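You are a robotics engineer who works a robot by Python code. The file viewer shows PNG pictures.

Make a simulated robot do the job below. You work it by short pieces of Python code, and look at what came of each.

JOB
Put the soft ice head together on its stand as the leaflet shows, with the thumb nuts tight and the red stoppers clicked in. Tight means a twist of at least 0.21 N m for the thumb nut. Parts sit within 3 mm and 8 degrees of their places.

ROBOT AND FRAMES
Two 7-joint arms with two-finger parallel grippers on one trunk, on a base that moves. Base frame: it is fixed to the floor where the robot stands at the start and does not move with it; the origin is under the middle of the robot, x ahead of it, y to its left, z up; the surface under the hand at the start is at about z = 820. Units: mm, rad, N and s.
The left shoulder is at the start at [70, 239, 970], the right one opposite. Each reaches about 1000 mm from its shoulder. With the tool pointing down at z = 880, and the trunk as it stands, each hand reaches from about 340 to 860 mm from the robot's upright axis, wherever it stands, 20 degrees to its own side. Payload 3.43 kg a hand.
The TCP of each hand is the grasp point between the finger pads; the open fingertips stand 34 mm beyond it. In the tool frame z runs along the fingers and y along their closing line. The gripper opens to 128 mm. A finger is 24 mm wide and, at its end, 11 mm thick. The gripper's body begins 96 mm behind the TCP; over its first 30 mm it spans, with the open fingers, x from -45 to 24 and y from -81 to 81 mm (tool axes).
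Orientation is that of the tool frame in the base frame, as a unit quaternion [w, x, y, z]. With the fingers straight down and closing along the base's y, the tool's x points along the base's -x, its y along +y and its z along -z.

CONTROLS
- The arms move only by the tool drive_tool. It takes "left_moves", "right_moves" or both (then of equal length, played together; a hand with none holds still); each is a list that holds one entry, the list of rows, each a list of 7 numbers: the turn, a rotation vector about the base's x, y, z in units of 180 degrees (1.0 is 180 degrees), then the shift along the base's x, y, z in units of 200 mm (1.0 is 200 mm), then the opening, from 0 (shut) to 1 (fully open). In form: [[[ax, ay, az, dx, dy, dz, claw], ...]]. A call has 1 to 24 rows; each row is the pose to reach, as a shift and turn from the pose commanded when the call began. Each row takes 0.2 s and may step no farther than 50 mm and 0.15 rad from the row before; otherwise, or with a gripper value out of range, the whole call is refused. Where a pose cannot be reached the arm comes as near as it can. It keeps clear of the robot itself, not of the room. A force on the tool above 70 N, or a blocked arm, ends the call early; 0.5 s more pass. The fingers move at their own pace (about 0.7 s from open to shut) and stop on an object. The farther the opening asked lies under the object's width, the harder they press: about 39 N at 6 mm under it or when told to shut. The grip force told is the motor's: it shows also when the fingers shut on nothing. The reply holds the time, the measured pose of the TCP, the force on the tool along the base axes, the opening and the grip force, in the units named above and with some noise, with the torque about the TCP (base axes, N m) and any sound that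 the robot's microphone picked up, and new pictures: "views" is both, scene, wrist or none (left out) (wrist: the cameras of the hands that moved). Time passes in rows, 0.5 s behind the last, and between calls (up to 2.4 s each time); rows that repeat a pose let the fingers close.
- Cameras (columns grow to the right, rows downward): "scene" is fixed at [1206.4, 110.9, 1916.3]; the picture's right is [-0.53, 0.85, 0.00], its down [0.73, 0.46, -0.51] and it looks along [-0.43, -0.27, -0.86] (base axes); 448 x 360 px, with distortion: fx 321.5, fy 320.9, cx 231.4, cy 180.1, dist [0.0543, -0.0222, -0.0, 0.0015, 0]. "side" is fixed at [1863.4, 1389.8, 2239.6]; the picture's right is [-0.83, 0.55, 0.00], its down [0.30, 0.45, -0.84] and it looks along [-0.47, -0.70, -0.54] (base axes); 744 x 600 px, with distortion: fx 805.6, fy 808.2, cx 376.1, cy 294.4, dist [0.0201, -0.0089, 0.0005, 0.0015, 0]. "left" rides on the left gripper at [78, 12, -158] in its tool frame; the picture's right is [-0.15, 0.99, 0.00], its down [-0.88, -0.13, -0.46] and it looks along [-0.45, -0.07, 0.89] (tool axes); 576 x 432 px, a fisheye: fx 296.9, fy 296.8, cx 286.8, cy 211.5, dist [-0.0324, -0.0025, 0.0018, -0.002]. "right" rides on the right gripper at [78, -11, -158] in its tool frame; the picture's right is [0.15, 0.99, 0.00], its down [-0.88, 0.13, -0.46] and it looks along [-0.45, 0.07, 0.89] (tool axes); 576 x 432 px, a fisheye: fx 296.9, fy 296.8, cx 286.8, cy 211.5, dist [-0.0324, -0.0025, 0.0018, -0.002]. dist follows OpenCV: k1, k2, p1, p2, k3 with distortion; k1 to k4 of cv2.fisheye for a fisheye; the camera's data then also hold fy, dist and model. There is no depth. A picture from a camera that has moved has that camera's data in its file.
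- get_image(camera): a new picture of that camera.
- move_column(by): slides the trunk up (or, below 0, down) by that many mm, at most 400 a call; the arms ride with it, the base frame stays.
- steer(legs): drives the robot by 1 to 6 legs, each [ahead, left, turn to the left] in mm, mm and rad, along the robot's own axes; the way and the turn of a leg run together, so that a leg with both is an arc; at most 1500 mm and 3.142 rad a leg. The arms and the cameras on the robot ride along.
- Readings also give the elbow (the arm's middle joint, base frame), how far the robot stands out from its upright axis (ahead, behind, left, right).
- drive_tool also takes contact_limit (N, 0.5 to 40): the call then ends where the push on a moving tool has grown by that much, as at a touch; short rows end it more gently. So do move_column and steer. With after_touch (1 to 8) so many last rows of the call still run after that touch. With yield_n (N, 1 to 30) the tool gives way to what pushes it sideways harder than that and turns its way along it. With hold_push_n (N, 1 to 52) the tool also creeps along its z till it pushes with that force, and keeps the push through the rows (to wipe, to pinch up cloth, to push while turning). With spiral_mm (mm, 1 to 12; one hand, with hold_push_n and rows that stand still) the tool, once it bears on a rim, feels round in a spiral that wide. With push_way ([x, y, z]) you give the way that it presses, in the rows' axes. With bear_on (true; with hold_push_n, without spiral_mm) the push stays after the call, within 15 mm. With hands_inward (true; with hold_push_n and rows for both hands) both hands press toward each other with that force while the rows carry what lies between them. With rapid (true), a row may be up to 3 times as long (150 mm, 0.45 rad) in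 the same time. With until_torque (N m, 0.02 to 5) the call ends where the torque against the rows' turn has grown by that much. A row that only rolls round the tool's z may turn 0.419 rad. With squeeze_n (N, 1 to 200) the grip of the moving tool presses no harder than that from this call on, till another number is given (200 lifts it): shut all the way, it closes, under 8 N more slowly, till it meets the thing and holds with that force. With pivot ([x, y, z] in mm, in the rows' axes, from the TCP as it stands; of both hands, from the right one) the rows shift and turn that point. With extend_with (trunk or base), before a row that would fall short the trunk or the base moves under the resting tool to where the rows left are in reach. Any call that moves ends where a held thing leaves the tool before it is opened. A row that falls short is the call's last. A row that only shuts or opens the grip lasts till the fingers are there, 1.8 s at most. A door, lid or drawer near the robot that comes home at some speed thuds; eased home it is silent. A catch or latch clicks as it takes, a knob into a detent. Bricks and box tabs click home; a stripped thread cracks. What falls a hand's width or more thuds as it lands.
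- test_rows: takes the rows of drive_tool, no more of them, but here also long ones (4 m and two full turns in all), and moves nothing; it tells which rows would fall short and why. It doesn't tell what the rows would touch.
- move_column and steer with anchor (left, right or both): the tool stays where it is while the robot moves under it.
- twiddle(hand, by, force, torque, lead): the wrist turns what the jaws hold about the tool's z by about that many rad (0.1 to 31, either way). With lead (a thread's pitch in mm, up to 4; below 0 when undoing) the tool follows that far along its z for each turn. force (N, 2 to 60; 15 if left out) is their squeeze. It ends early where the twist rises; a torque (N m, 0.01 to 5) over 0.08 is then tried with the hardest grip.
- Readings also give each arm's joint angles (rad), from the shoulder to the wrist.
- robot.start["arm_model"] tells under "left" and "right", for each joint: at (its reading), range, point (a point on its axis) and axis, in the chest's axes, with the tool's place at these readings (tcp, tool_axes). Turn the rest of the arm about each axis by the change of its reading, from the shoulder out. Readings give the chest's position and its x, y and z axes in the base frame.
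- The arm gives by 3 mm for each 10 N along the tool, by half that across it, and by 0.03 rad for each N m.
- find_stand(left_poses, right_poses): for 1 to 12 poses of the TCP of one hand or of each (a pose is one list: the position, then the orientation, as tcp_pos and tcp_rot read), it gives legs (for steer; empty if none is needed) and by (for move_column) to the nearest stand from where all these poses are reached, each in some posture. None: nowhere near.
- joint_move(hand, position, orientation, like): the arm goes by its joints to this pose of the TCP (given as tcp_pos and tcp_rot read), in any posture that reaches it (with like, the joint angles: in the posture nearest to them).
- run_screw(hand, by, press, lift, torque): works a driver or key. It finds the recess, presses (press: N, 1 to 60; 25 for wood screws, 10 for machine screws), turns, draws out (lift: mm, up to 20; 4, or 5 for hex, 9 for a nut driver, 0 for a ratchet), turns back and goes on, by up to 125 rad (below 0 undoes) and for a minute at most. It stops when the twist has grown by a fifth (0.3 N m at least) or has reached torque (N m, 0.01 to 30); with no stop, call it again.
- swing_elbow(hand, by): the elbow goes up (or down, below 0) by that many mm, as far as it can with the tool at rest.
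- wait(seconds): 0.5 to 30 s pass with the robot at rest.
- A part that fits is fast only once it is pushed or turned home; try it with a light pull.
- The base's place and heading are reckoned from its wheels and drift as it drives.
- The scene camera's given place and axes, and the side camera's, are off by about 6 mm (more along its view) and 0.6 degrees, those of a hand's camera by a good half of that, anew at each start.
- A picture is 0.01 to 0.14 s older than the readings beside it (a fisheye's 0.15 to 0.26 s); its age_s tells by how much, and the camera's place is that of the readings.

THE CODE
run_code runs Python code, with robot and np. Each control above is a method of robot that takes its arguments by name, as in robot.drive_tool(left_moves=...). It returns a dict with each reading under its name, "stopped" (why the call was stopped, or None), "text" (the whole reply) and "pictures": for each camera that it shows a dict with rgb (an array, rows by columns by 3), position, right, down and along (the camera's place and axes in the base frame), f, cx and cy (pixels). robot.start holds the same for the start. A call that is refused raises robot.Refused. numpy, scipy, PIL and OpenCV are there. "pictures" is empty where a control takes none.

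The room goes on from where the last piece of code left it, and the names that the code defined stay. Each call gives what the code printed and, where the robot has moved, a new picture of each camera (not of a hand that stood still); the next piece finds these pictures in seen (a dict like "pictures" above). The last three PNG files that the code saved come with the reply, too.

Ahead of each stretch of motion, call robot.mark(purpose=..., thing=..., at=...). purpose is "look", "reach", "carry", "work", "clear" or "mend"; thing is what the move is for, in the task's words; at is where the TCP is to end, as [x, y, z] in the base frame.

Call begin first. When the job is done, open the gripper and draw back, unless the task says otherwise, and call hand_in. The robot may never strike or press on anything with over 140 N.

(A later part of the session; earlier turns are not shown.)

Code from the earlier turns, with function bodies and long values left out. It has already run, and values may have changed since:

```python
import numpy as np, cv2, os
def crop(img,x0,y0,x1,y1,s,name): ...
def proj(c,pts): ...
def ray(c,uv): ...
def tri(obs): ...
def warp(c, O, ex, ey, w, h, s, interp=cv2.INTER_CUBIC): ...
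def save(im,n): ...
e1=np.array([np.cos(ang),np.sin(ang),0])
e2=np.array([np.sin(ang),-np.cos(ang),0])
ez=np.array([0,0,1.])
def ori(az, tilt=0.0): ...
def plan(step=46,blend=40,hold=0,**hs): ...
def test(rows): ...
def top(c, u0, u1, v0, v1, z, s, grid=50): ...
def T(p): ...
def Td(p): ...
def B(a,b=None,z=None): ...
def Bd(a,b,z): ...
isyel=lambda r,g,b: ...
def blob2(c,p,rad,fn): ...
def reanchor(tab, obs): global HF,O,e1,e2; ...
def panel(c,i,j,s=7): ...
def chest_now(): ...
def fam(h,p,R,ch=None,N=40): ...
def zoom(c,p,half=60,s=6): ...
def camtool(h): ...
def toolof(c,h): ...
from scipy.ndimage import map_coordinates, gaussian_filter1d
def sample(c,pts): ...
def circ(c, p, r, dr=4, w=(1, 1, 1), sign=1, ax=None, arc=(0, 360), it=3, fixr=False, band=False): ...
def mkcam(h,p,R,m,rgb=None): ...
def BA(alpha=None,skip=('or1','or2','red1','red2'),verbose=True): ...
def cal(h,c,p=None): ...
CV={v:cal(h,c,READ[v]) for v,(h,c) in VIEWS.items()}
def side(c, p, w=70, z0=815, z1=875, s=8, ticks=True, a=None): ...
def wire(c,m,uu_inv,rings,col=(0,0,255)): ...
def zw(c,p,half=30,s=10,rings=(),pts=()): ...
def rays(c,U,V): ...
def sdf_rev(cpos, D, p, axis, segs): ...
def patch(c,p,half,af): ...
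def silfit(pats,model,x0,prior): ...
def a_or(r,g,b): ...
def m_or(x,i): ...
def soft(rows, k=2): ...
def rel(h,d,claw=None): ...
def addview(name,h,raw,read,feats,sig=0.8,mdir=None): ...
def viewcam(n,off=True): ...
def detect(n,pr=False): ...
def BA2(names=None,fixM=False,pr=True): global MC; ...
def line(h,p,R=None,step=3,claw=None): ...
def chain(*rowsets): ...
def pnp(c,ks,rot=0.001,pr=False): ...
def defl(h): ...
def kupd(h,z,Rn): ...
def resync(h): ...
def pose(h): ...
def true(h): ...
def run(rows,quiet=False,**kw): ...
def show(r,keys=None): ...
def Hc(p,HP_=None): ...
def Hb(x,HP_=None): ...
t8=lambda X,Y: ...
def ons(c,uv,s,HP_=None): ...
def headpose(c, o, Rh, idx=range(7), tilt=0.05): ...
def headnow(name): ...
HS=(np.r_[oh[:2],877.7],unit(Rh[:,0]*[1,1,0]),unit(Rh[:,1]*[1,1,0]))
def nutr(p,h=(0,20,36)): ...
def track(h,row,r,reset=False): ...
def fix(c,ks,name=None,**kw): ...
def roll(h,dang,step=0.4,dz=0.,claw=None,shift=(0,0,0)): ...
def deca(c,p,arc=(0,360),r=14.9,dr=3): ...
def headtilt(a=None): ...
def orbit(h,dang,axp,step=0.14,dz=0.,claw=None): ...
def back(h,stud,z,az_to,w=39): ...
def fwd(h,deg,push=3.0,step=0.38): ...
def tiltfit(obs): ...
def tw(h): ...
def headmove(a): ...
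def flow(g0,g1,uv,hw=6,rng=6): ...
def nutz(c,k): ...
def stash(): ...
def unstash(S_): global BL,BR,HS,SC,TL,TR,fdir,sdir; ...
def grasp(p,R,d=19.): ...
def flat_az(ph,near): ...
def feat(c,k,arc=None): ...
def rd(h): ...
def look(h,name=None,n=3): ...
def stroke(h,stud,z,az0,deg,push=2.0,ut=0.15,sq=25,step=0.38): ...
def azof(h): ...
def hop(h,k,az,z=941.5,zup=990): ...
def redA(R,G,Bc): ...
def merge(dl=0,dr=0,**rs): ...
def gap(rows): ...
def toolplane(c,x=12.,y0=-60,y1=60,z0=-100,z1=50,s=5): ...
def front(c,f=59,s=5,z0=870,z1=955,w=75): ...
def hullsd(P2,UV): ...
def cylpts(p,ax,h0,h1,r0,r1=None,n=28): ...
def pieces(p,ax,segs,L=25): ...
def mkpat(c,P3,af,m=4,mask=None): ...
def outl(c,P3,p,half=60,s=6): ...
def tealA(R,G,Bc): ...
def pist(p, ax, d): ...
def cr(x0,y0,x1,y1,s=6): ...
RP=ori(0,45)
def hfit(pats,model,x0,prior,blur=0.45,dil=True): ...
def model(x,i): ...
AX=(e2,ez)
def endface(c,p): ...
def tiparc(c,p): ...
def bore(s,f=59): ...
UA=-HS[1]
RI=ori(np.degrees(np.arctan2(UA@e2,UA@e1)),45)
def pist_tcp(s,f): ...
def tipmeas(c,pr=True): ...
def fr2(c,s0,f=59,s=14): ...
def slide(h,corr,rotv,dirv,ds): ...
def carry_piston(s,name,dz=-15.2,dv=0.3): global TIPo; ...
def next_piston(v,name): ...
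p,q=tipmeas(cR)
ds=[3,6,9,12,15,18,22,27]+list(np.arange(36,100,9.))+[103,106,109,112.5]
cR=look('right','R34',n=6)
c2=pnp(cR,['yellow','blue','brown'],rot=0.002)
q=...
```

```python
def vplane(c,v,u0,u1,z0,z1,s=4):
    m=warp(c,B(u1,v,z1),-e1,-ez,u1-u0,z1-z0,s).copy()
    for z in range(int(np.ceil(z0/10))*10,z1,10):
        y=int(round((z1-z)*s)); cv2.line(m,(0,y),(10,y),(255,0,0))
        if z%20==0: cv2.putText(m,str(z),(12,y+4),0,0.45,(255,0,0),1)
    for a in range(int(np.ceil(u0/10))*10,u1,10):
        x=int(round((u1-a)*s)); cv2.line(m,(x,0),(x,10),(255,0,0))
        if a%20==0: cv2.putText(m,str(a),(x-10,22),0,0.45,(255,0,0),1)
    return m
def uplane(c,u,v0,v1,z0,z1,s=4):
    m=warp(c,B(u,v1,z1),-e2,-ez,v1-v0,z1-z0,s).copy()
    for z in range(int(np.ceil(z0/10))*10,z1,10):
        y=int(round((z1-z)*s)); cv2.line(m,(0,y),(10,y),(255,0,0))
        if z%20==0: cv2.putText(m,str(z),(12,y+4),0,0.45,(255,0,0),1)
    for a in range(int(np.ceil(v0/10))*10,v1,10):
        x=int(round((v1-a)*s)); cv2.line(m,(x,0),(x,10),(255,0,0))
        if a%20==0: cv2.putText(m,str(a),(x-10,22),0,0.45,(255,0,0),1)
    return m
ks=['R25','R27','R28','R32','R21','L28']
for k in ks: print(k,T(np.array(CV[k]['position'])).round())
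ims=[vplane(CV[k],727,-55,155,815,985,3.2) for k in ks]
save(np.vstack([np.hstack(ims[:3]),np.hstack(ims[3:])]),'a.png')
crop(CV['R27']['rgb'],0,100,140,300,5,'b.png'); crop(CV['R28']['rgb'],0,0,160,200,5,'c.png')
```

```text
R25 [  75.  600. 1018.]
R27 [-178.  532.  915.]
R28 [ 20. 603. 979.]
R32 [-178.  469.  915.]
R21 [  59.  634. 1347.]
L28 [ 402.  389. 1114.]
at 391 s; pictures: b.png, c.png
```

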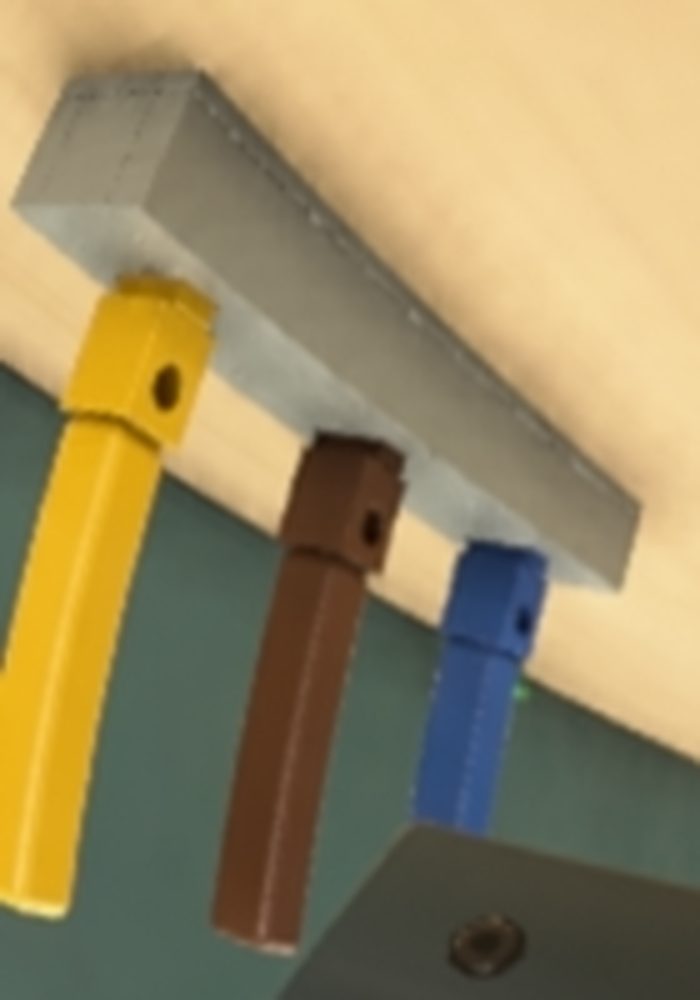

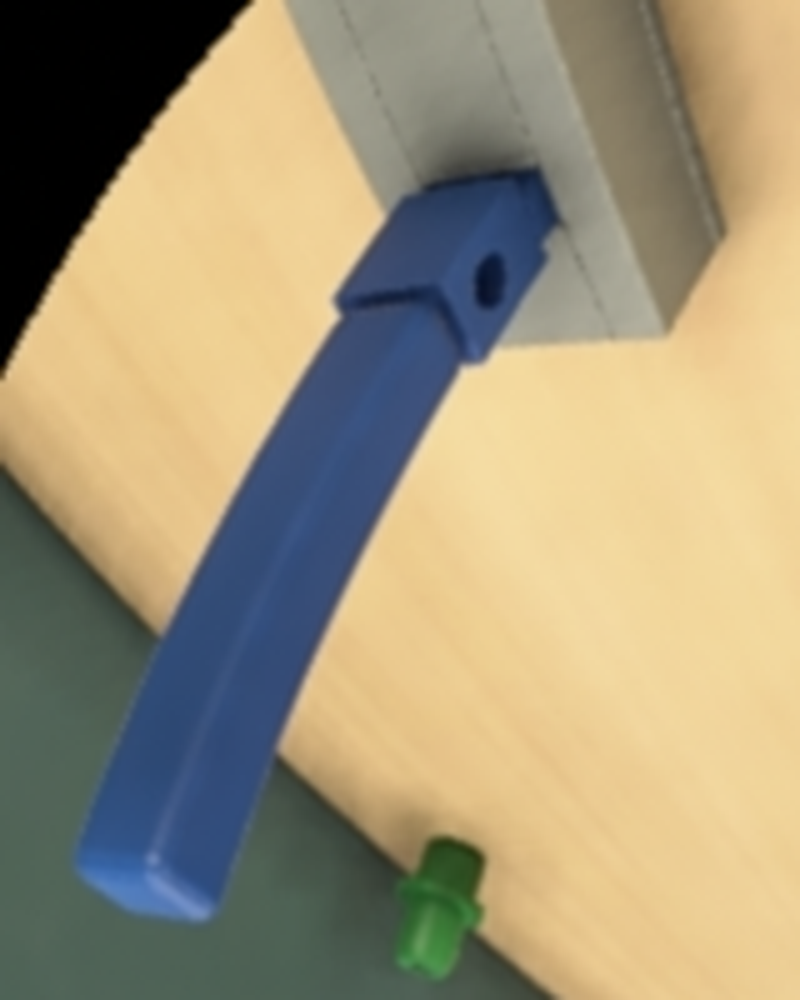

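```python
ims=[vplane(CV[k],727,-55,155,815,985,4) for k in ['R25','R27']]
save(np.hstack(ims),'a.png')
ims=[vplane(CV[k],727,-55,155,815,985,4) for k in ['R28','R32']]
save(np.hstack(ims),'b.png')
```

```text
at 391 s; pictures: a.png, b.png
```

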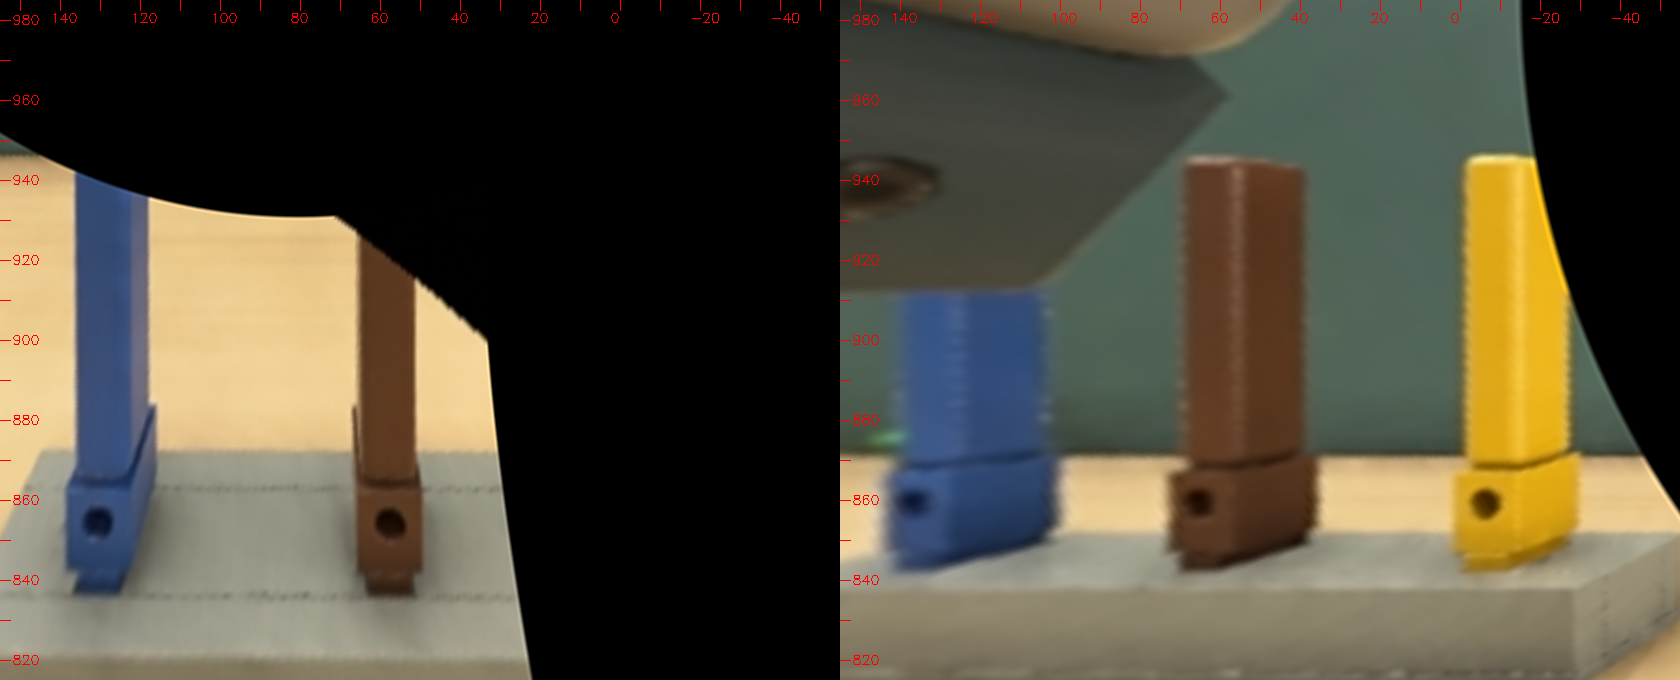

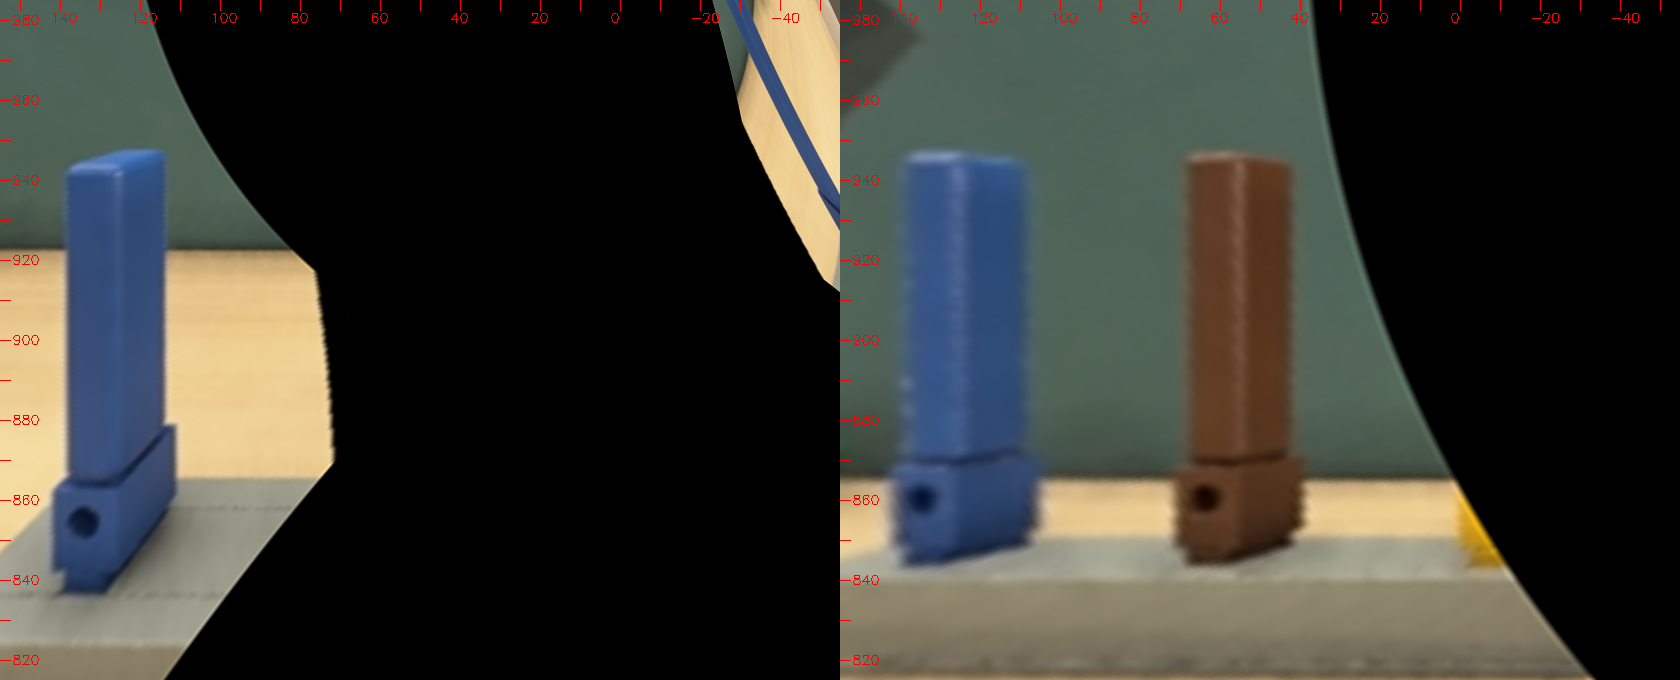

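```python
def hole_px(c,p,r=3.6):
    q,r_,e=circ(c,p,r,dr=2.2,ax=(e1,ez),it=4); return proj(c,q),r_
G={'blue':[('R25',(130.7,854.5)),('R28',(134.3,854.7)),('R27',(136.5,859.3)),('R32',(134.7,860.5))],'brown':[('R25',(57.6,854.3)),('R27',(65.3,859.3)),('R32',(63.6,860.6))],'yellow':[('R27',(-6.4,859.3))]}
LH={}
for k,ob in G.items():
    o=[(CV[n],hole_px(CV[n],B(u,727,z))[0]) for n,(u,z) in ob]
    if len(o)>1:
        p,res=tri(o); print(k,T(p),res); LH[k]=p
    else: yo=o[0]
vn=(T(LH['blue'])[1]+T(LH['brown'])[1])/2
c,uv=yo; d=ray(c,uv); cp=np.array(c['position']); t=(vn-T(cp)[1])/Td(d)[1]; print('yellow',T(cp+d*t)); LH['yellow']=cp+d*t
save(np.hstack([vplane(CV['R25'],vn,40,150,830,900,8),vplane(CV['R27'],vn,-35,75,830,900,8)]),'a.png')
ub=T(LH['blue'])[0]; uy=T(LH['yellow'])[0]
save(np.hstack([uplane(CV['R28'],ub-8,705,765,830,955,7),uplane(CV['R27'],uy-8,705,765,830,955,7),uplane(CV['R27'],T(LH['brown'])[0]-8,705,765,830,955,7)]),'b.png')
save(np.hstack([top(CV['R21'],-40,150,700,770,z,5,grid=10) for z in (945,843)]),'c.png')
```

```text
blue [128.29 721.41 861.09] [[0.6, -0.0], [-1.0, 0.3], [0.1, 0.2], [0.2, -0.2]]
brown [ 58.37 721.34 861.38] [[0.1, 0.1], [-0.1, 0.3], [0.0, -0.3]]
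yellow [-11.25 721.38 860.75]
at 391 s; pictures: a.png, b.png, c.png
```

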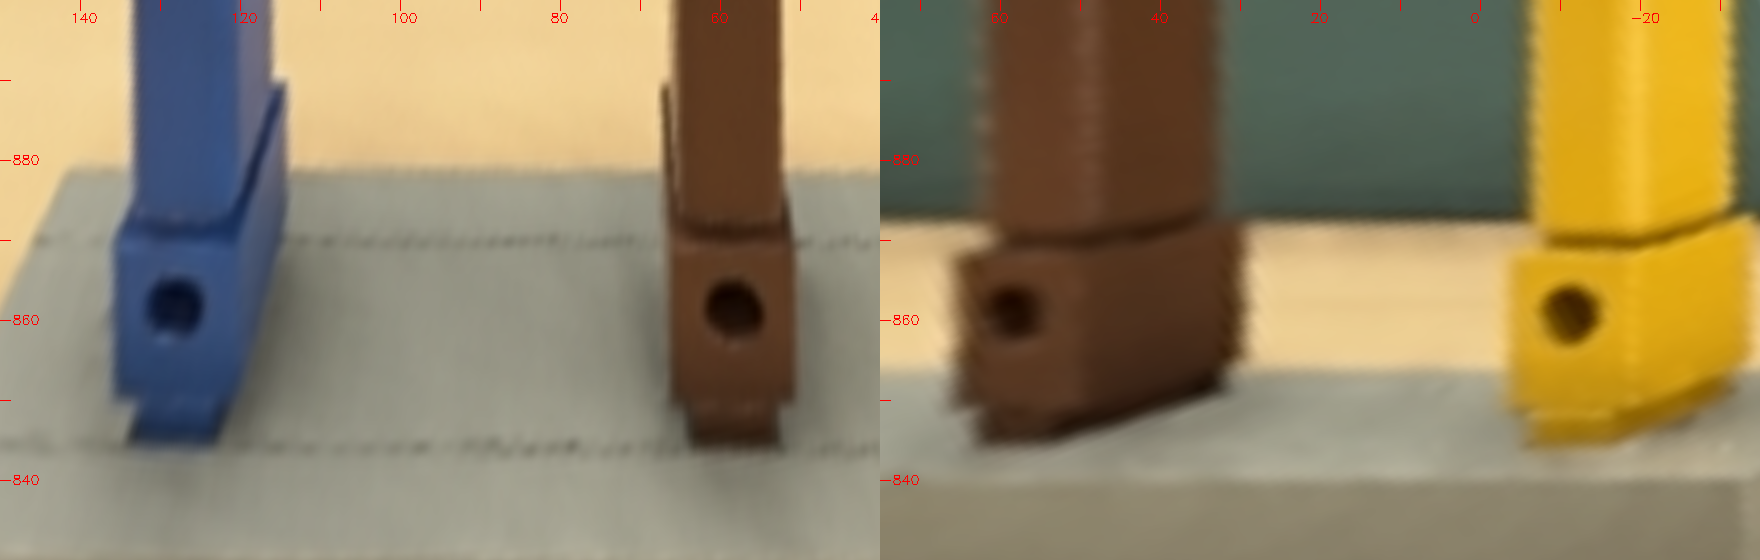

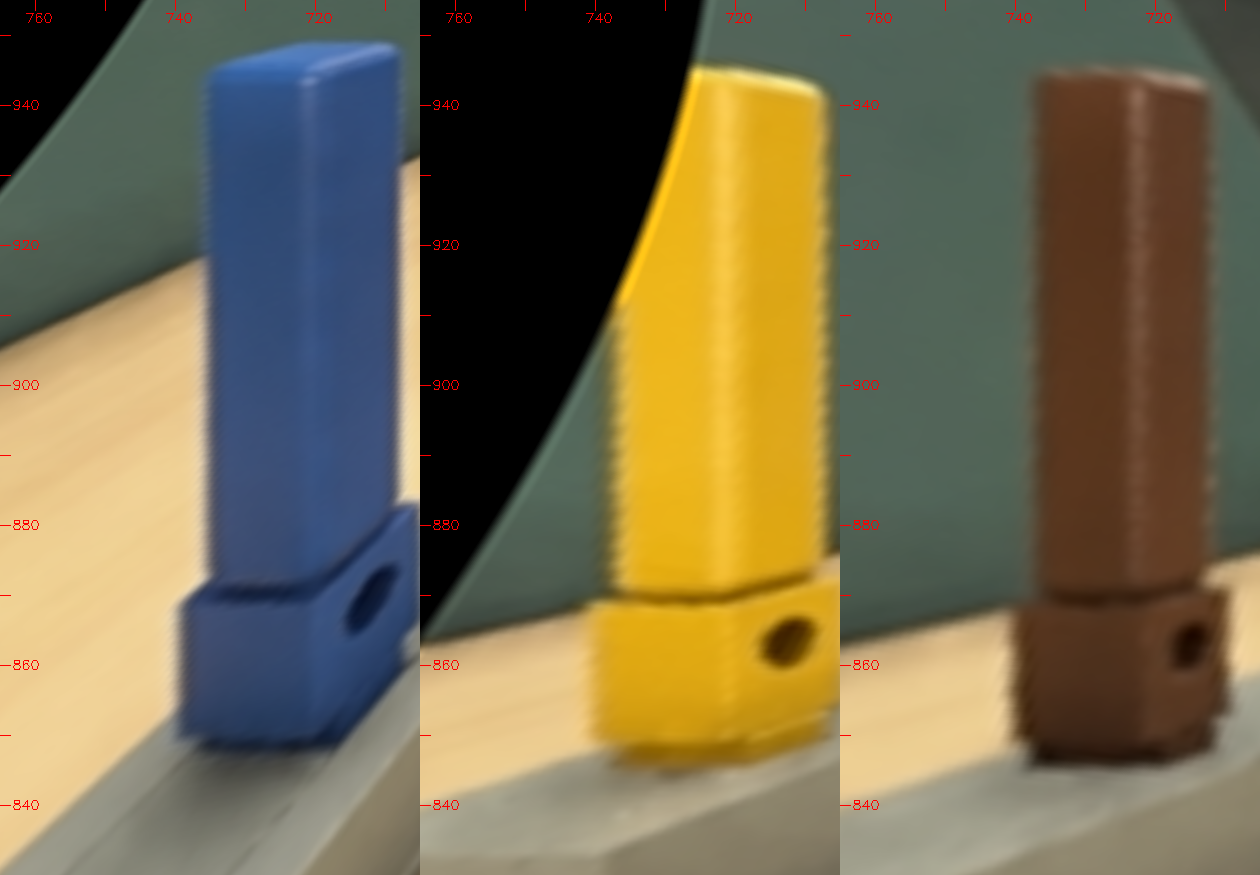

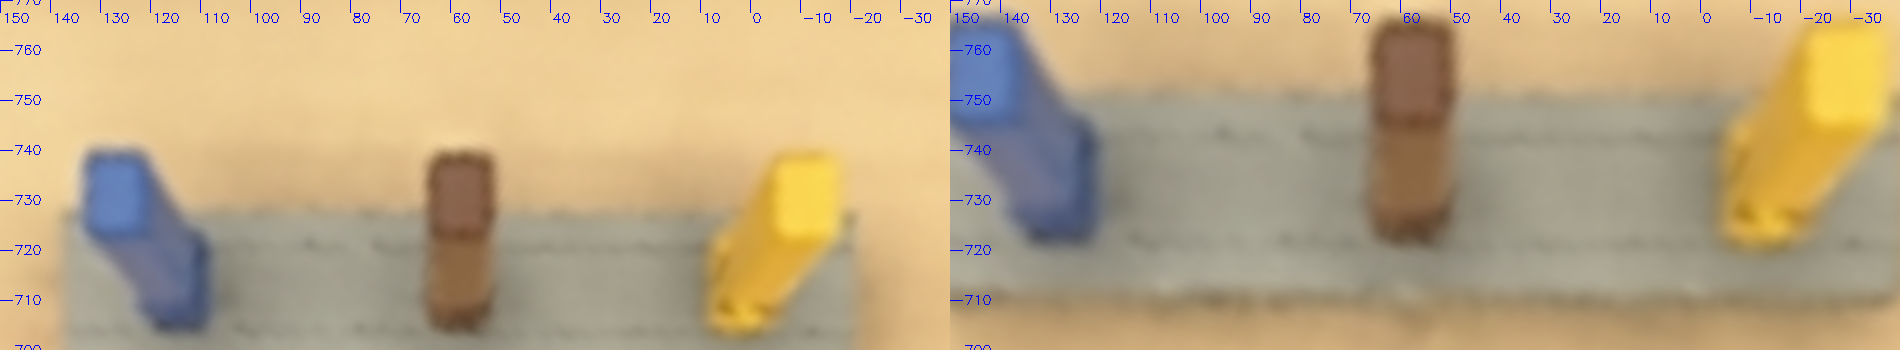

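```python
LV={'blue':(128.3,731.2),'brown':(58.3,731.2),'yellow':(-11.5,731.2)}; ZL=939.
g=B(*LV['blue'],ZL); R0=ori(0)
robot.mark(purpose='clear',thing='piston',at=list(map(float,pose('right')[0]-RI[:,2]*45)))
run({'right':[rel('right',(0,0,0),28.5)]},quiet=True)
p=pose('right')[0]
rows=soft(plan(step=44,blend=22,right=[(p-RI[:,2]*55,None,28.5),(B(160,670,1005),ori(0,10),33),(g+ez*62,R0,33),(g,R0,33)]),3); test(rows)
rows['right']+=[rows['right'][-1][:6]+[0.]]
robot.mark(purpose='reach',thing='blue lever',at=list(map(float,g)))
r=run(rows,squeeze_n=200)
cR=look('right','R35',n=6); print(T(cR['tool'][0]))
save(zw(cR,B(128,731,900),70,7),'a.png')
```

```text
12 rows; every row is in reach
t 395.3 stopped: None
right: T=[130.  732.4 939.2] F=[-1.  -0.2  0.4] M=[ 0.01 -0.07  0.06] w=16.9 g=39.3 q=[1.086, 0.609, -1.417, 1.3, 1.218, -1.342, -1.143] el=[  26.  417. 1264.]
  est {'right': [128.0, 731.7, 939.3]}
[127.65 732.1  939.45]
at 395 s; pictures: scene, right, side, a.png
```

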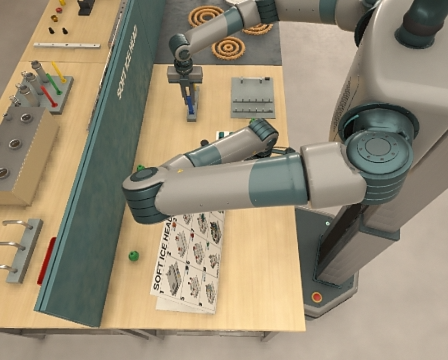

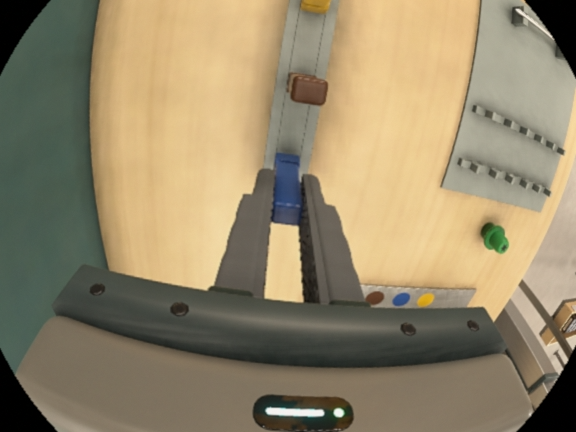

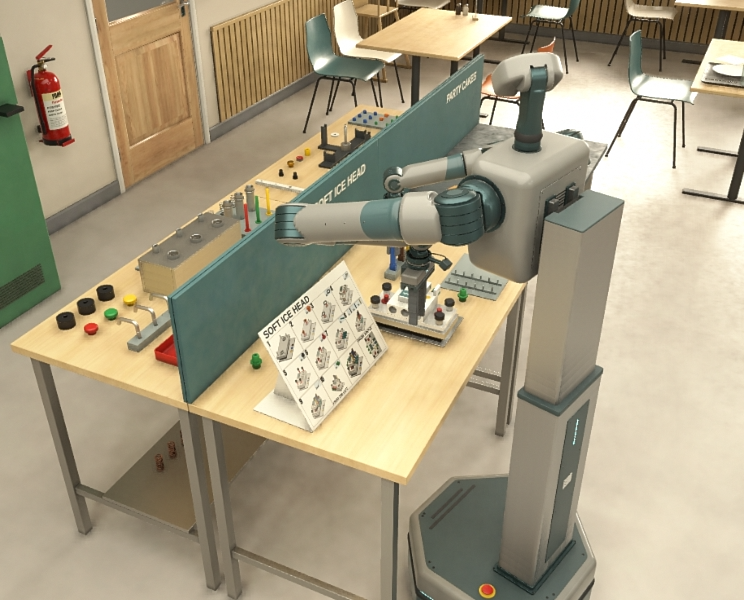

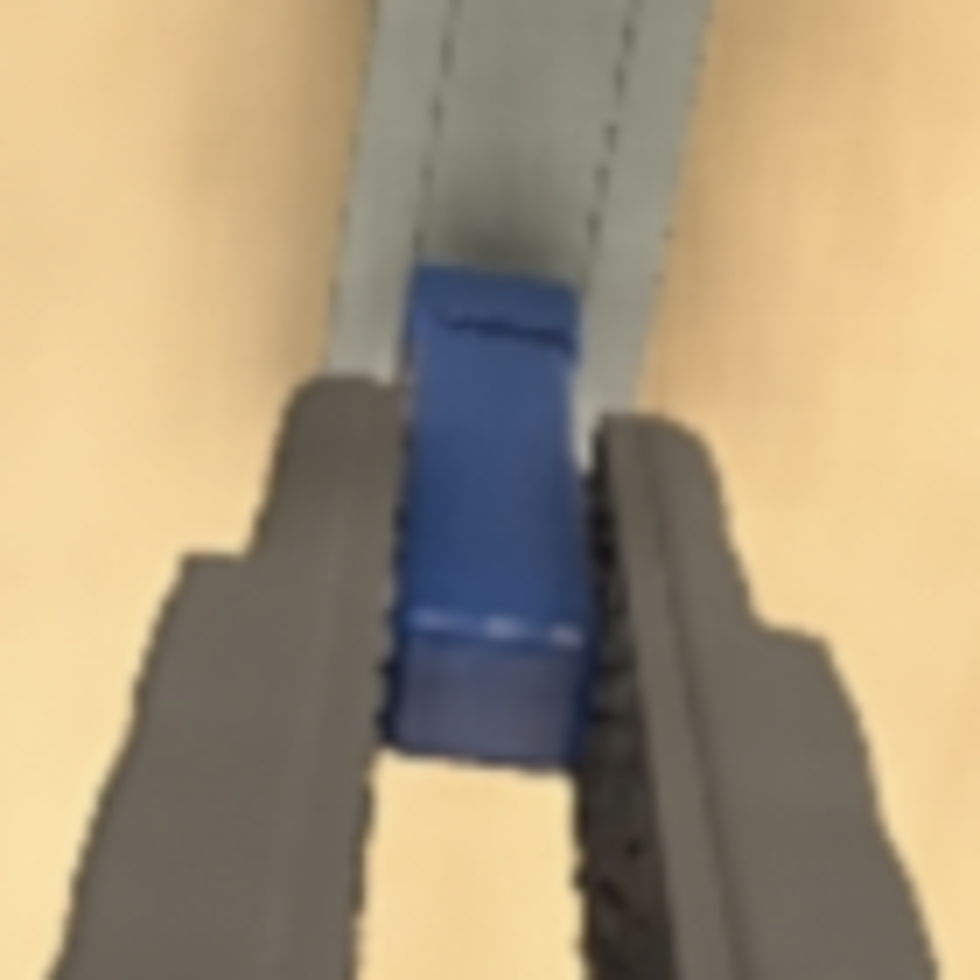

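```python
def edge(c,p,d,a,half=3,w=(1,0,0),span=5,sign=0):
    # offset along d of the strongest edge near p, averaged over +-span along a
    t=np.arange(-half,half+.01,0.05); o=np.linspace(-span,span,15)
    g=(sample(c,p+t[None,:,None]*d+o[:,None,None]*a)@np.array(w,float)).mean(0)
    dg=gaussian_filter1d(g,6,order=1,mode='nearest'); dg=np.abs(dg) if sign==0 else dg*sign
    wt=np.clip(dg-0.6*dg.max(),0,None); return float((wt*t).sum()/wt.sum())
def lever_meas(c,w=(1,0,-1)):
    p,R=c['tool']; X,Y,Z=-R[:,0],R[:,1],R[:,2]; dz=LZ
    a=edge(c,p+Z*(dz+11.7)-X*8,X,Y,w=w,span=5); b=edge(c,p+Z*(dz-83.8)+X*6.5,X,Y,w=w,span=4)
    l=edge(c,p+Z*(dz+6)-X*8+Y*9.7,Y,Z,w=w,span=4); r_=edge(c,p+Z*(dz+6)-X*8-Y*9.7,Y,Z,w=w,span=4)
    print('block front off',round(a,2),'top rear off',round(b,2),'sides',round(l,2),round(r_,2),'Y=',Td(Y).round(2)); return a,b,(l+r_)/2
LZ=T(cR['tool'][0])[2]-861.2
lever_meas(cR)
pb=B(58.3,731.2,944.5)
print('brown',[round(edge(cR,pb+d*k*sg,d,a,w=(0,1,0),span=3),2) for d,a,k in [(e1,e2,6.5),(e2,e1,8.5)] for sg in (1,-1)])
save(np.hstack([top(cR,-30,150,700,760,945,5,grid=10),top(cR,-30,150,700,760,849.5,5,grid=10)]),'a.png')
```

```text
block front off -0.11 top rear off -0.63 sides -0.02 -0.32 Y= [-0. -1.  0.]
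brown [0.41, -1.44, -0.02, -0.46]
at 395 s; pictures: a.png
```

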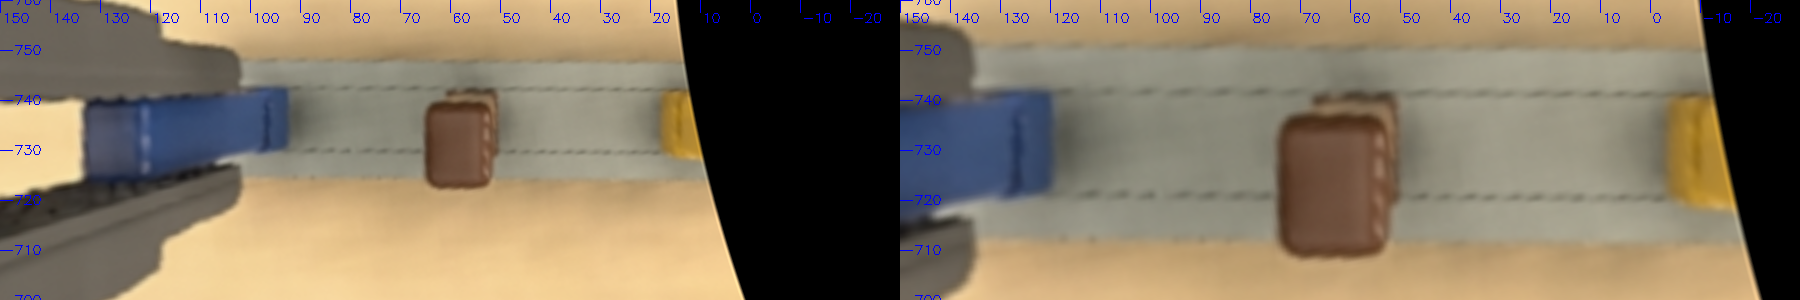

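```python
AZH=np.degrees(np.arctan2(UA@e2,UA@e1)); RL=ori(AZH)
def lev_tcp(s,up=0,du=0): return Hb((69.5,s,59+LZ+up),HS)-UA*du
p=pose('right')[0]; g=lev_tcp(0,53)
rows=soft(plan(step=42,blend=25,right=[(p+ez*60,None),(B(230,620,1075),RL),(g+ez*7,RL),(g,RL)]),3); rows['right']+=[rows['right'][-1]]
rows['right']=[rel('right',(0,0,12))]+rows['right']
robot.mark(purpose='carry',thing='blue lever',at=list(map(float,lev_tcp(0))))
r=run(rows)
cR=look('right','R36',n=8); lever_meas(cR)
c2=pnp(cR,['dy','dn'],rot=0.001,pr=True); print(Hc(cR['tool'][0],HS),Hc(c2['tool'][0],HS))
cL=look('left','L32',n=6)
save(np.hstack([zw(cR,Hb((69.5,0,60),HS),60,8),zw(cL,Hb((69.5,0,90),HS),60,8)]),'a.png')
```

```text
t 398.3 stopped: None
right: T=[ 321.9  550.9 1068.4] F=[ 0.6 -0.1  0.7] M=[-0.01  0.02  0.  ] w=16.9 g=39.0 q=[1.133, 0.644, -1.443, 2.227, 1.201, -1.672, -0.302] el=[  14.  416. 1284.]
  est {'right': [319.1, 551.8, 1068.3]}
block front off -0.57 top rear off 0.32 sides -0.31 -0.33 Y= [-0. -1. -0.]
   dy [363.47 512.69 925.7 ] 6.9 0.36
   dn [363.57 593.26 925.7 ] 7.7 0.1
pnp shift [ 0.11 -0.02 -1.9 ] rot [ 0.01 -0.   -0.01] res 0.16 tool [ 319.44  551.63 1066.98]
[ 69.03  -0.81 191.19] [ 68.92  -0.84 189.28]
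at 398 s; pictures: scene, right, side, a.png
```

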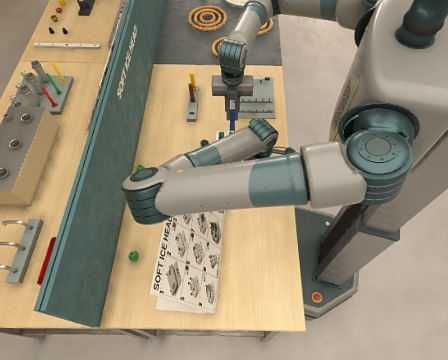

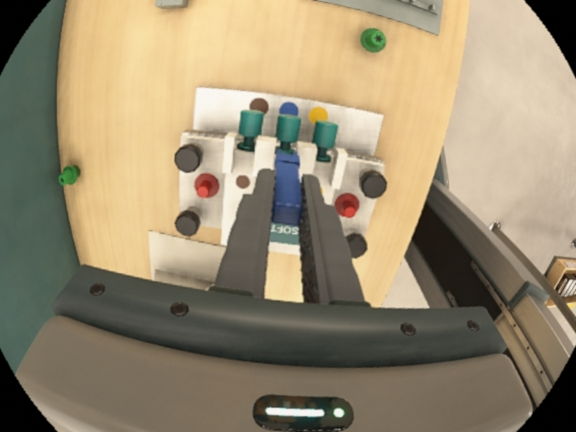

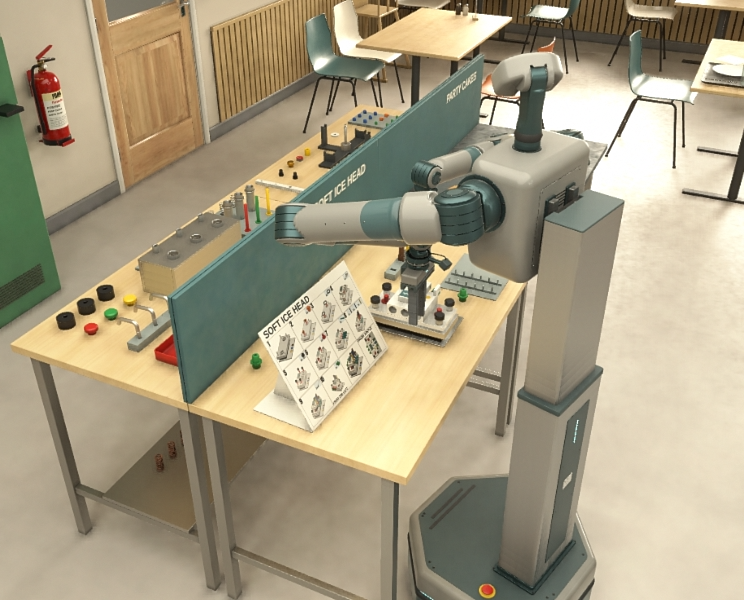

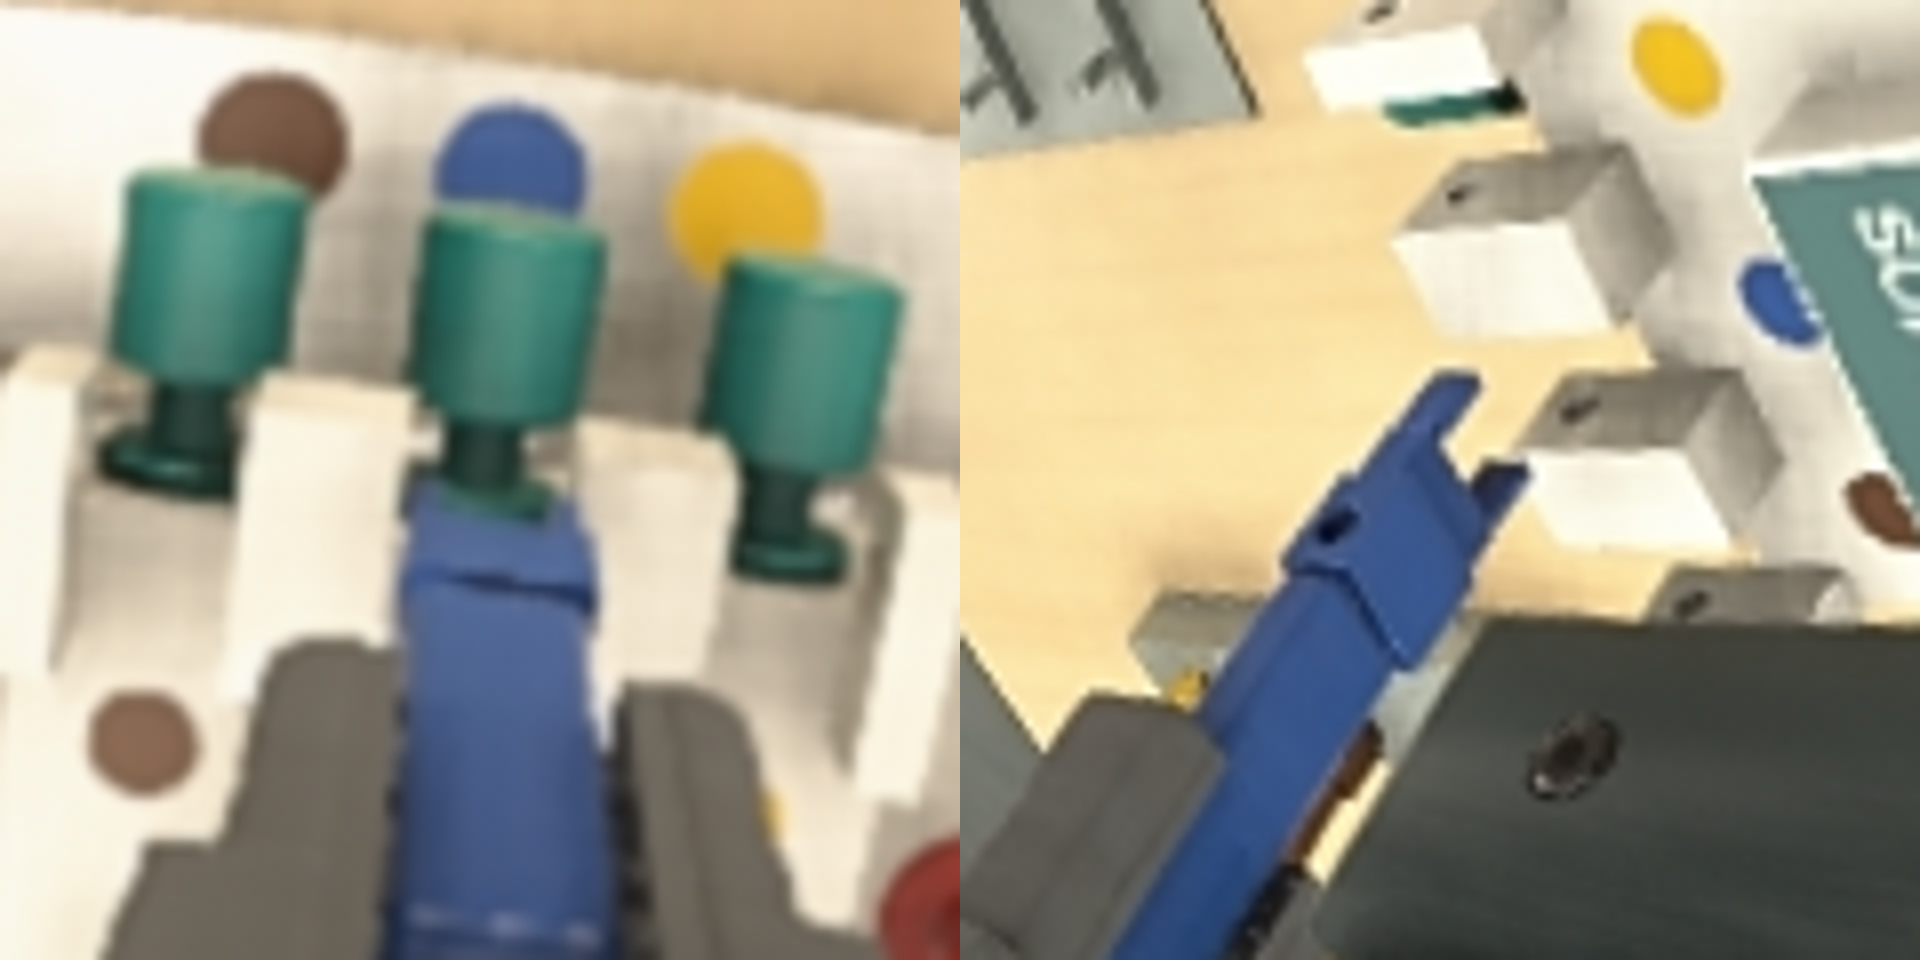

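```python
def htop(c,z,f0=40,f1=110,s0=-70,s1=70,s=10):
    m=warp(c,Hb((f1,s1,0),HS)*[1,1,0]+ez*z,-HS[2],-HS[1],s1-s0,f1-f0,s).copy()
    for f in range(f0,f1,5):
        y=int((f1-f)*s); cv2.line(m,(0,y),(10,y),(255,0,0))
        if f%10==0: cv2.putText(m,str(f),(12,y+4),0,0.45,(255,0,0),1)
    for a in range(s0,s1,5):
        x=int((s1-a)*s); cv2.line(m,(x,0),(x,10),(255,0,0))
        if a%10==0: cv2.putText(m,str(a),(x-8,22),0,0.45,(255,0,0),1)
    return m
Fv,Sv=HS[1],HS[2]
for s_ in (-40,0,40):
    print(s_,'outer end',100+edge(cR,Hb((100,s_,30.5-12),HS),Fv,Sv,w=(1,-.5,0),span=2),'end rear',76+edge(cR,Hb((76,s_,42.3),HS),Fv,Sv,w=(0,1,0),span=2.5,sign=1),'shoulder',63+edge(cR,Hb((63,s_,42.3),HS),Fv,Sv,w=(0,1,0),span=2.5,sign=-1,half=2.5))
for s_ in (-50.5,-29.5,-10.5,10.5,29.5,50.5):
    print(s_,round(s_+edge(cR,Hb((76,s_,69.3),HS),Sv,Fv,w=(1,1,1),span=2,half=2),2),end='; ')
print()
for s_ in (-55,-20,20,55): print(s_,'lug front',round(79+edge(cR,Hb((79,s_,49.3),HS),Fv,Sv,w=(1,1,1),span=2,half=3),2))
save(htop(cR,920),'a.png')
def fplane(c,f,s0,s1,z0,z1,s=10):
    m=warp(c,Hb((f,s1,0),HS)*[1,1,0]+ez*z1,-HS[2],-ez,s1-s0,z1-z0,s).copy()
    for z in range(z0,z1,5):
        y=int((z1-z)*s); cv2.line(m,(0,y),(10,y),(255,0,0))
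        if z%10==0: cv2.putText(m,str(z),(12,y+4),0,0.45,(255,0,0),1)
    for a in range(s0,s1,5):
        x=int((s1-a)*s); cv2.line(m,(x,0),(x,10),(255,0,0))
        if a%10==0: cv2.putText(m,str(a),(x-8,22),0,0.45,(255,0,0),1)
    return m
def splane(c,s_,f0,f1,z0,z1,s=10):
    m=warp(c,Hb((f0,s_,0),HS)*[1,1,0]+ez*z1,HS[1],-ez,f1-f0,z1-z0,s).copy()
    for z in range(z0,z1,5):
        y=int((z1-z)*s); cv2.line(m,(0,y),(10,y),(255,0,0))
        if z%10==0: cv2.putText(m,str(z),(12,y+4),0,0.45,(255,0,0),1)
    for a in range(f0,f1,5):
        x=int((a-f0)*s); cv2.line(m,(x,0),(x,10),(255,0,0))
        if a%10==0: cv2.putText(m,str(a),(x-8,22),0,0.45,(255,0,0),1)
    return m
save(np.hstack([fplane(cL,64,-30,30,915,1015),splane(cL,-10.3,40,100,915,1015)]),'b.png')
```

```text
-40 outer end 98.7715127897527 end rear 74.1397629159955 shoulder 62.84555935256929
0 outer end 99.76400382705773 end rear 74.23369325187997 shoulder 63.971976917292984
40 outer end 97.58732678006463 end rear 73.9491512186544 shoulder 62.66738932498932
-50.5 -49.64; -29.5 -29.08; -10.5 -10.12; 10.5 10.85; 29.5 29.99; 50.5 50.79; 
-55 lug front 77.95
-20 lug front 78.0
20 lug front 78.14
55 lug front 77.97
at 398 s; pictures: a.png, b.png
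```

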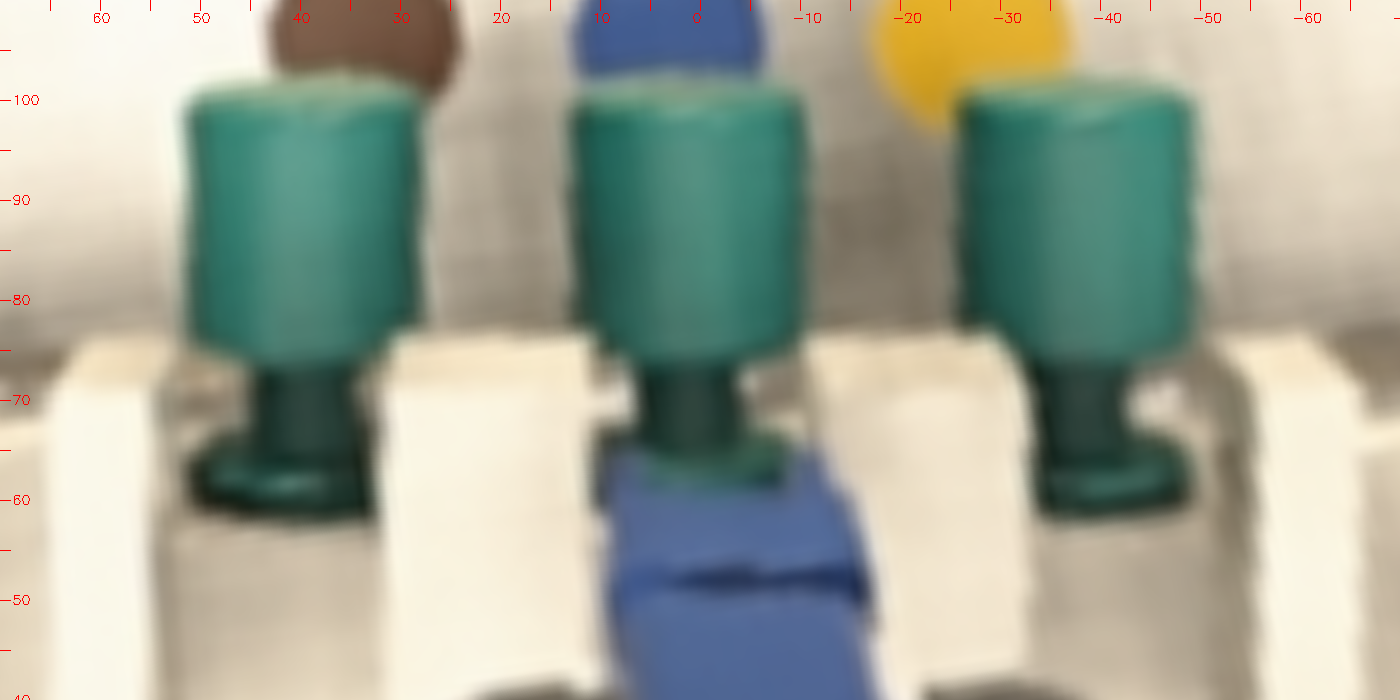

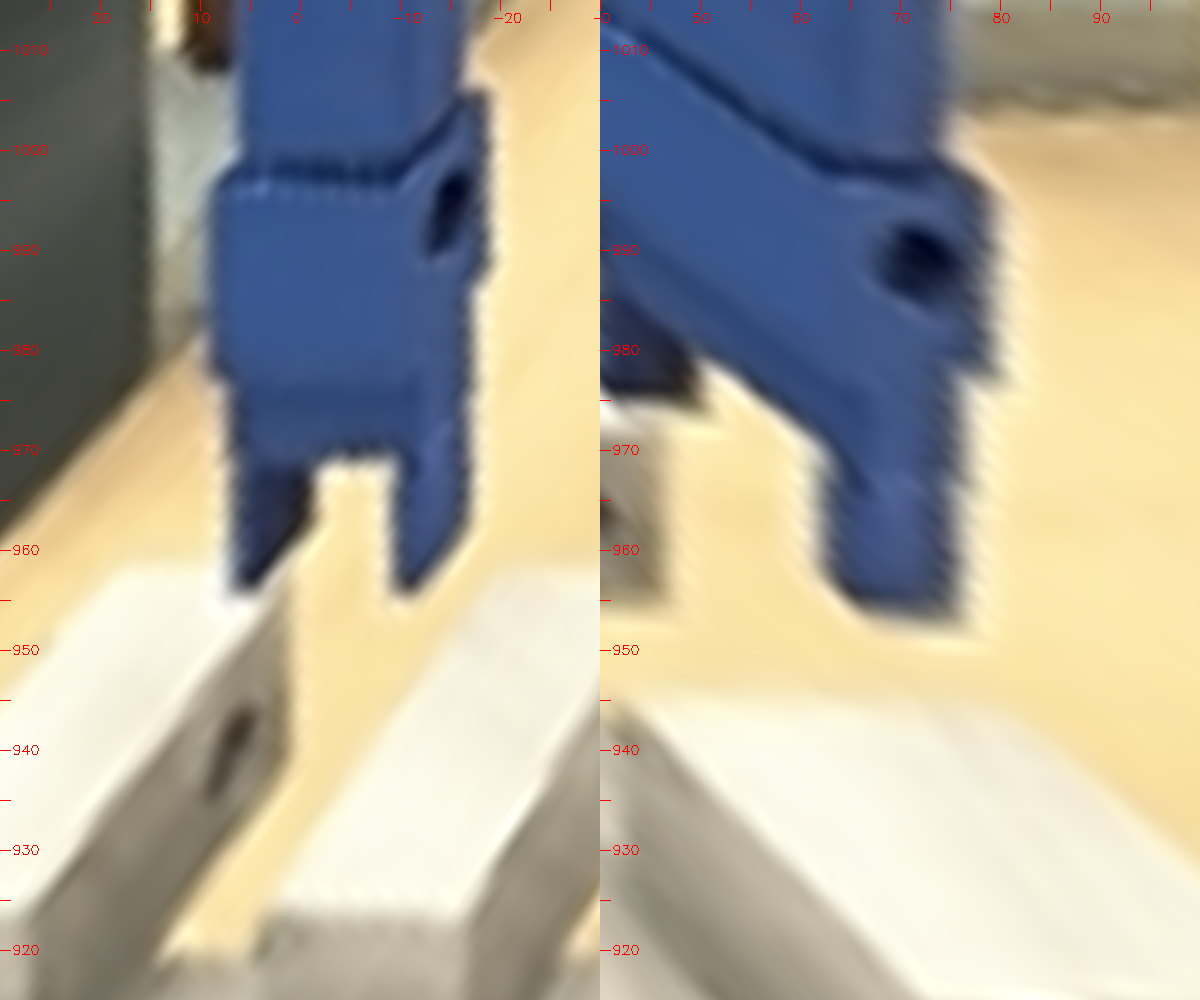

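```python
ds=[2,4,7,10,15,22,29,33,36,39,43,48,51,53.5,56]
r=run({'right':slide('right',(1.15,0.85,0),[0,0,0],-ez,ds)},contact_limit=5)
cR=look('right','R37',n=6); lever_meas(cR); print(Hc(cR['tool'][0],HS), 'hole z',T(cR['tool'][0])[2]-LZ)
cL=look('left','L33',n=6)
save(np.hstack([zw(cR,Hb((69.5,0,60),HS),60,8),zw(cL,Hb((69.5,0,70),HS),60,8)]),'a.png')
```

```text
t 402.3 stopped: stopped in row 15 (right hand): the force on the tool changed by as much as was asked; the commanded pose now lies on the row's line, as far along as the tool got
right: T=[ 324.4  551.8 1014.7] F=[ 0.2 -0.5  0.7] M=[-0.04 -0.04  0.02] w=16.9 g=38.3 q=[1.054, 0.635, -1.496, 2.159, 1.089, -1.606, -0.346] el=[  18.  406. 1259.]
["stopped in row 15 (right hand): the force on the tool changed by as much as was asked; the commanded pose now lies on the row's line, as far along as the tool got"]
  est {'right': [322.1, 551.7, 1015.2]}
block front off -0.24 top rear off -0.46 sides 0.23 -0.14 Y= [-0. -1. -0.]
[ 66.67  -0.48 137.5 ] hole z 936.9486649657206
at 402 s; pictures: scene, right, side, a.png
```

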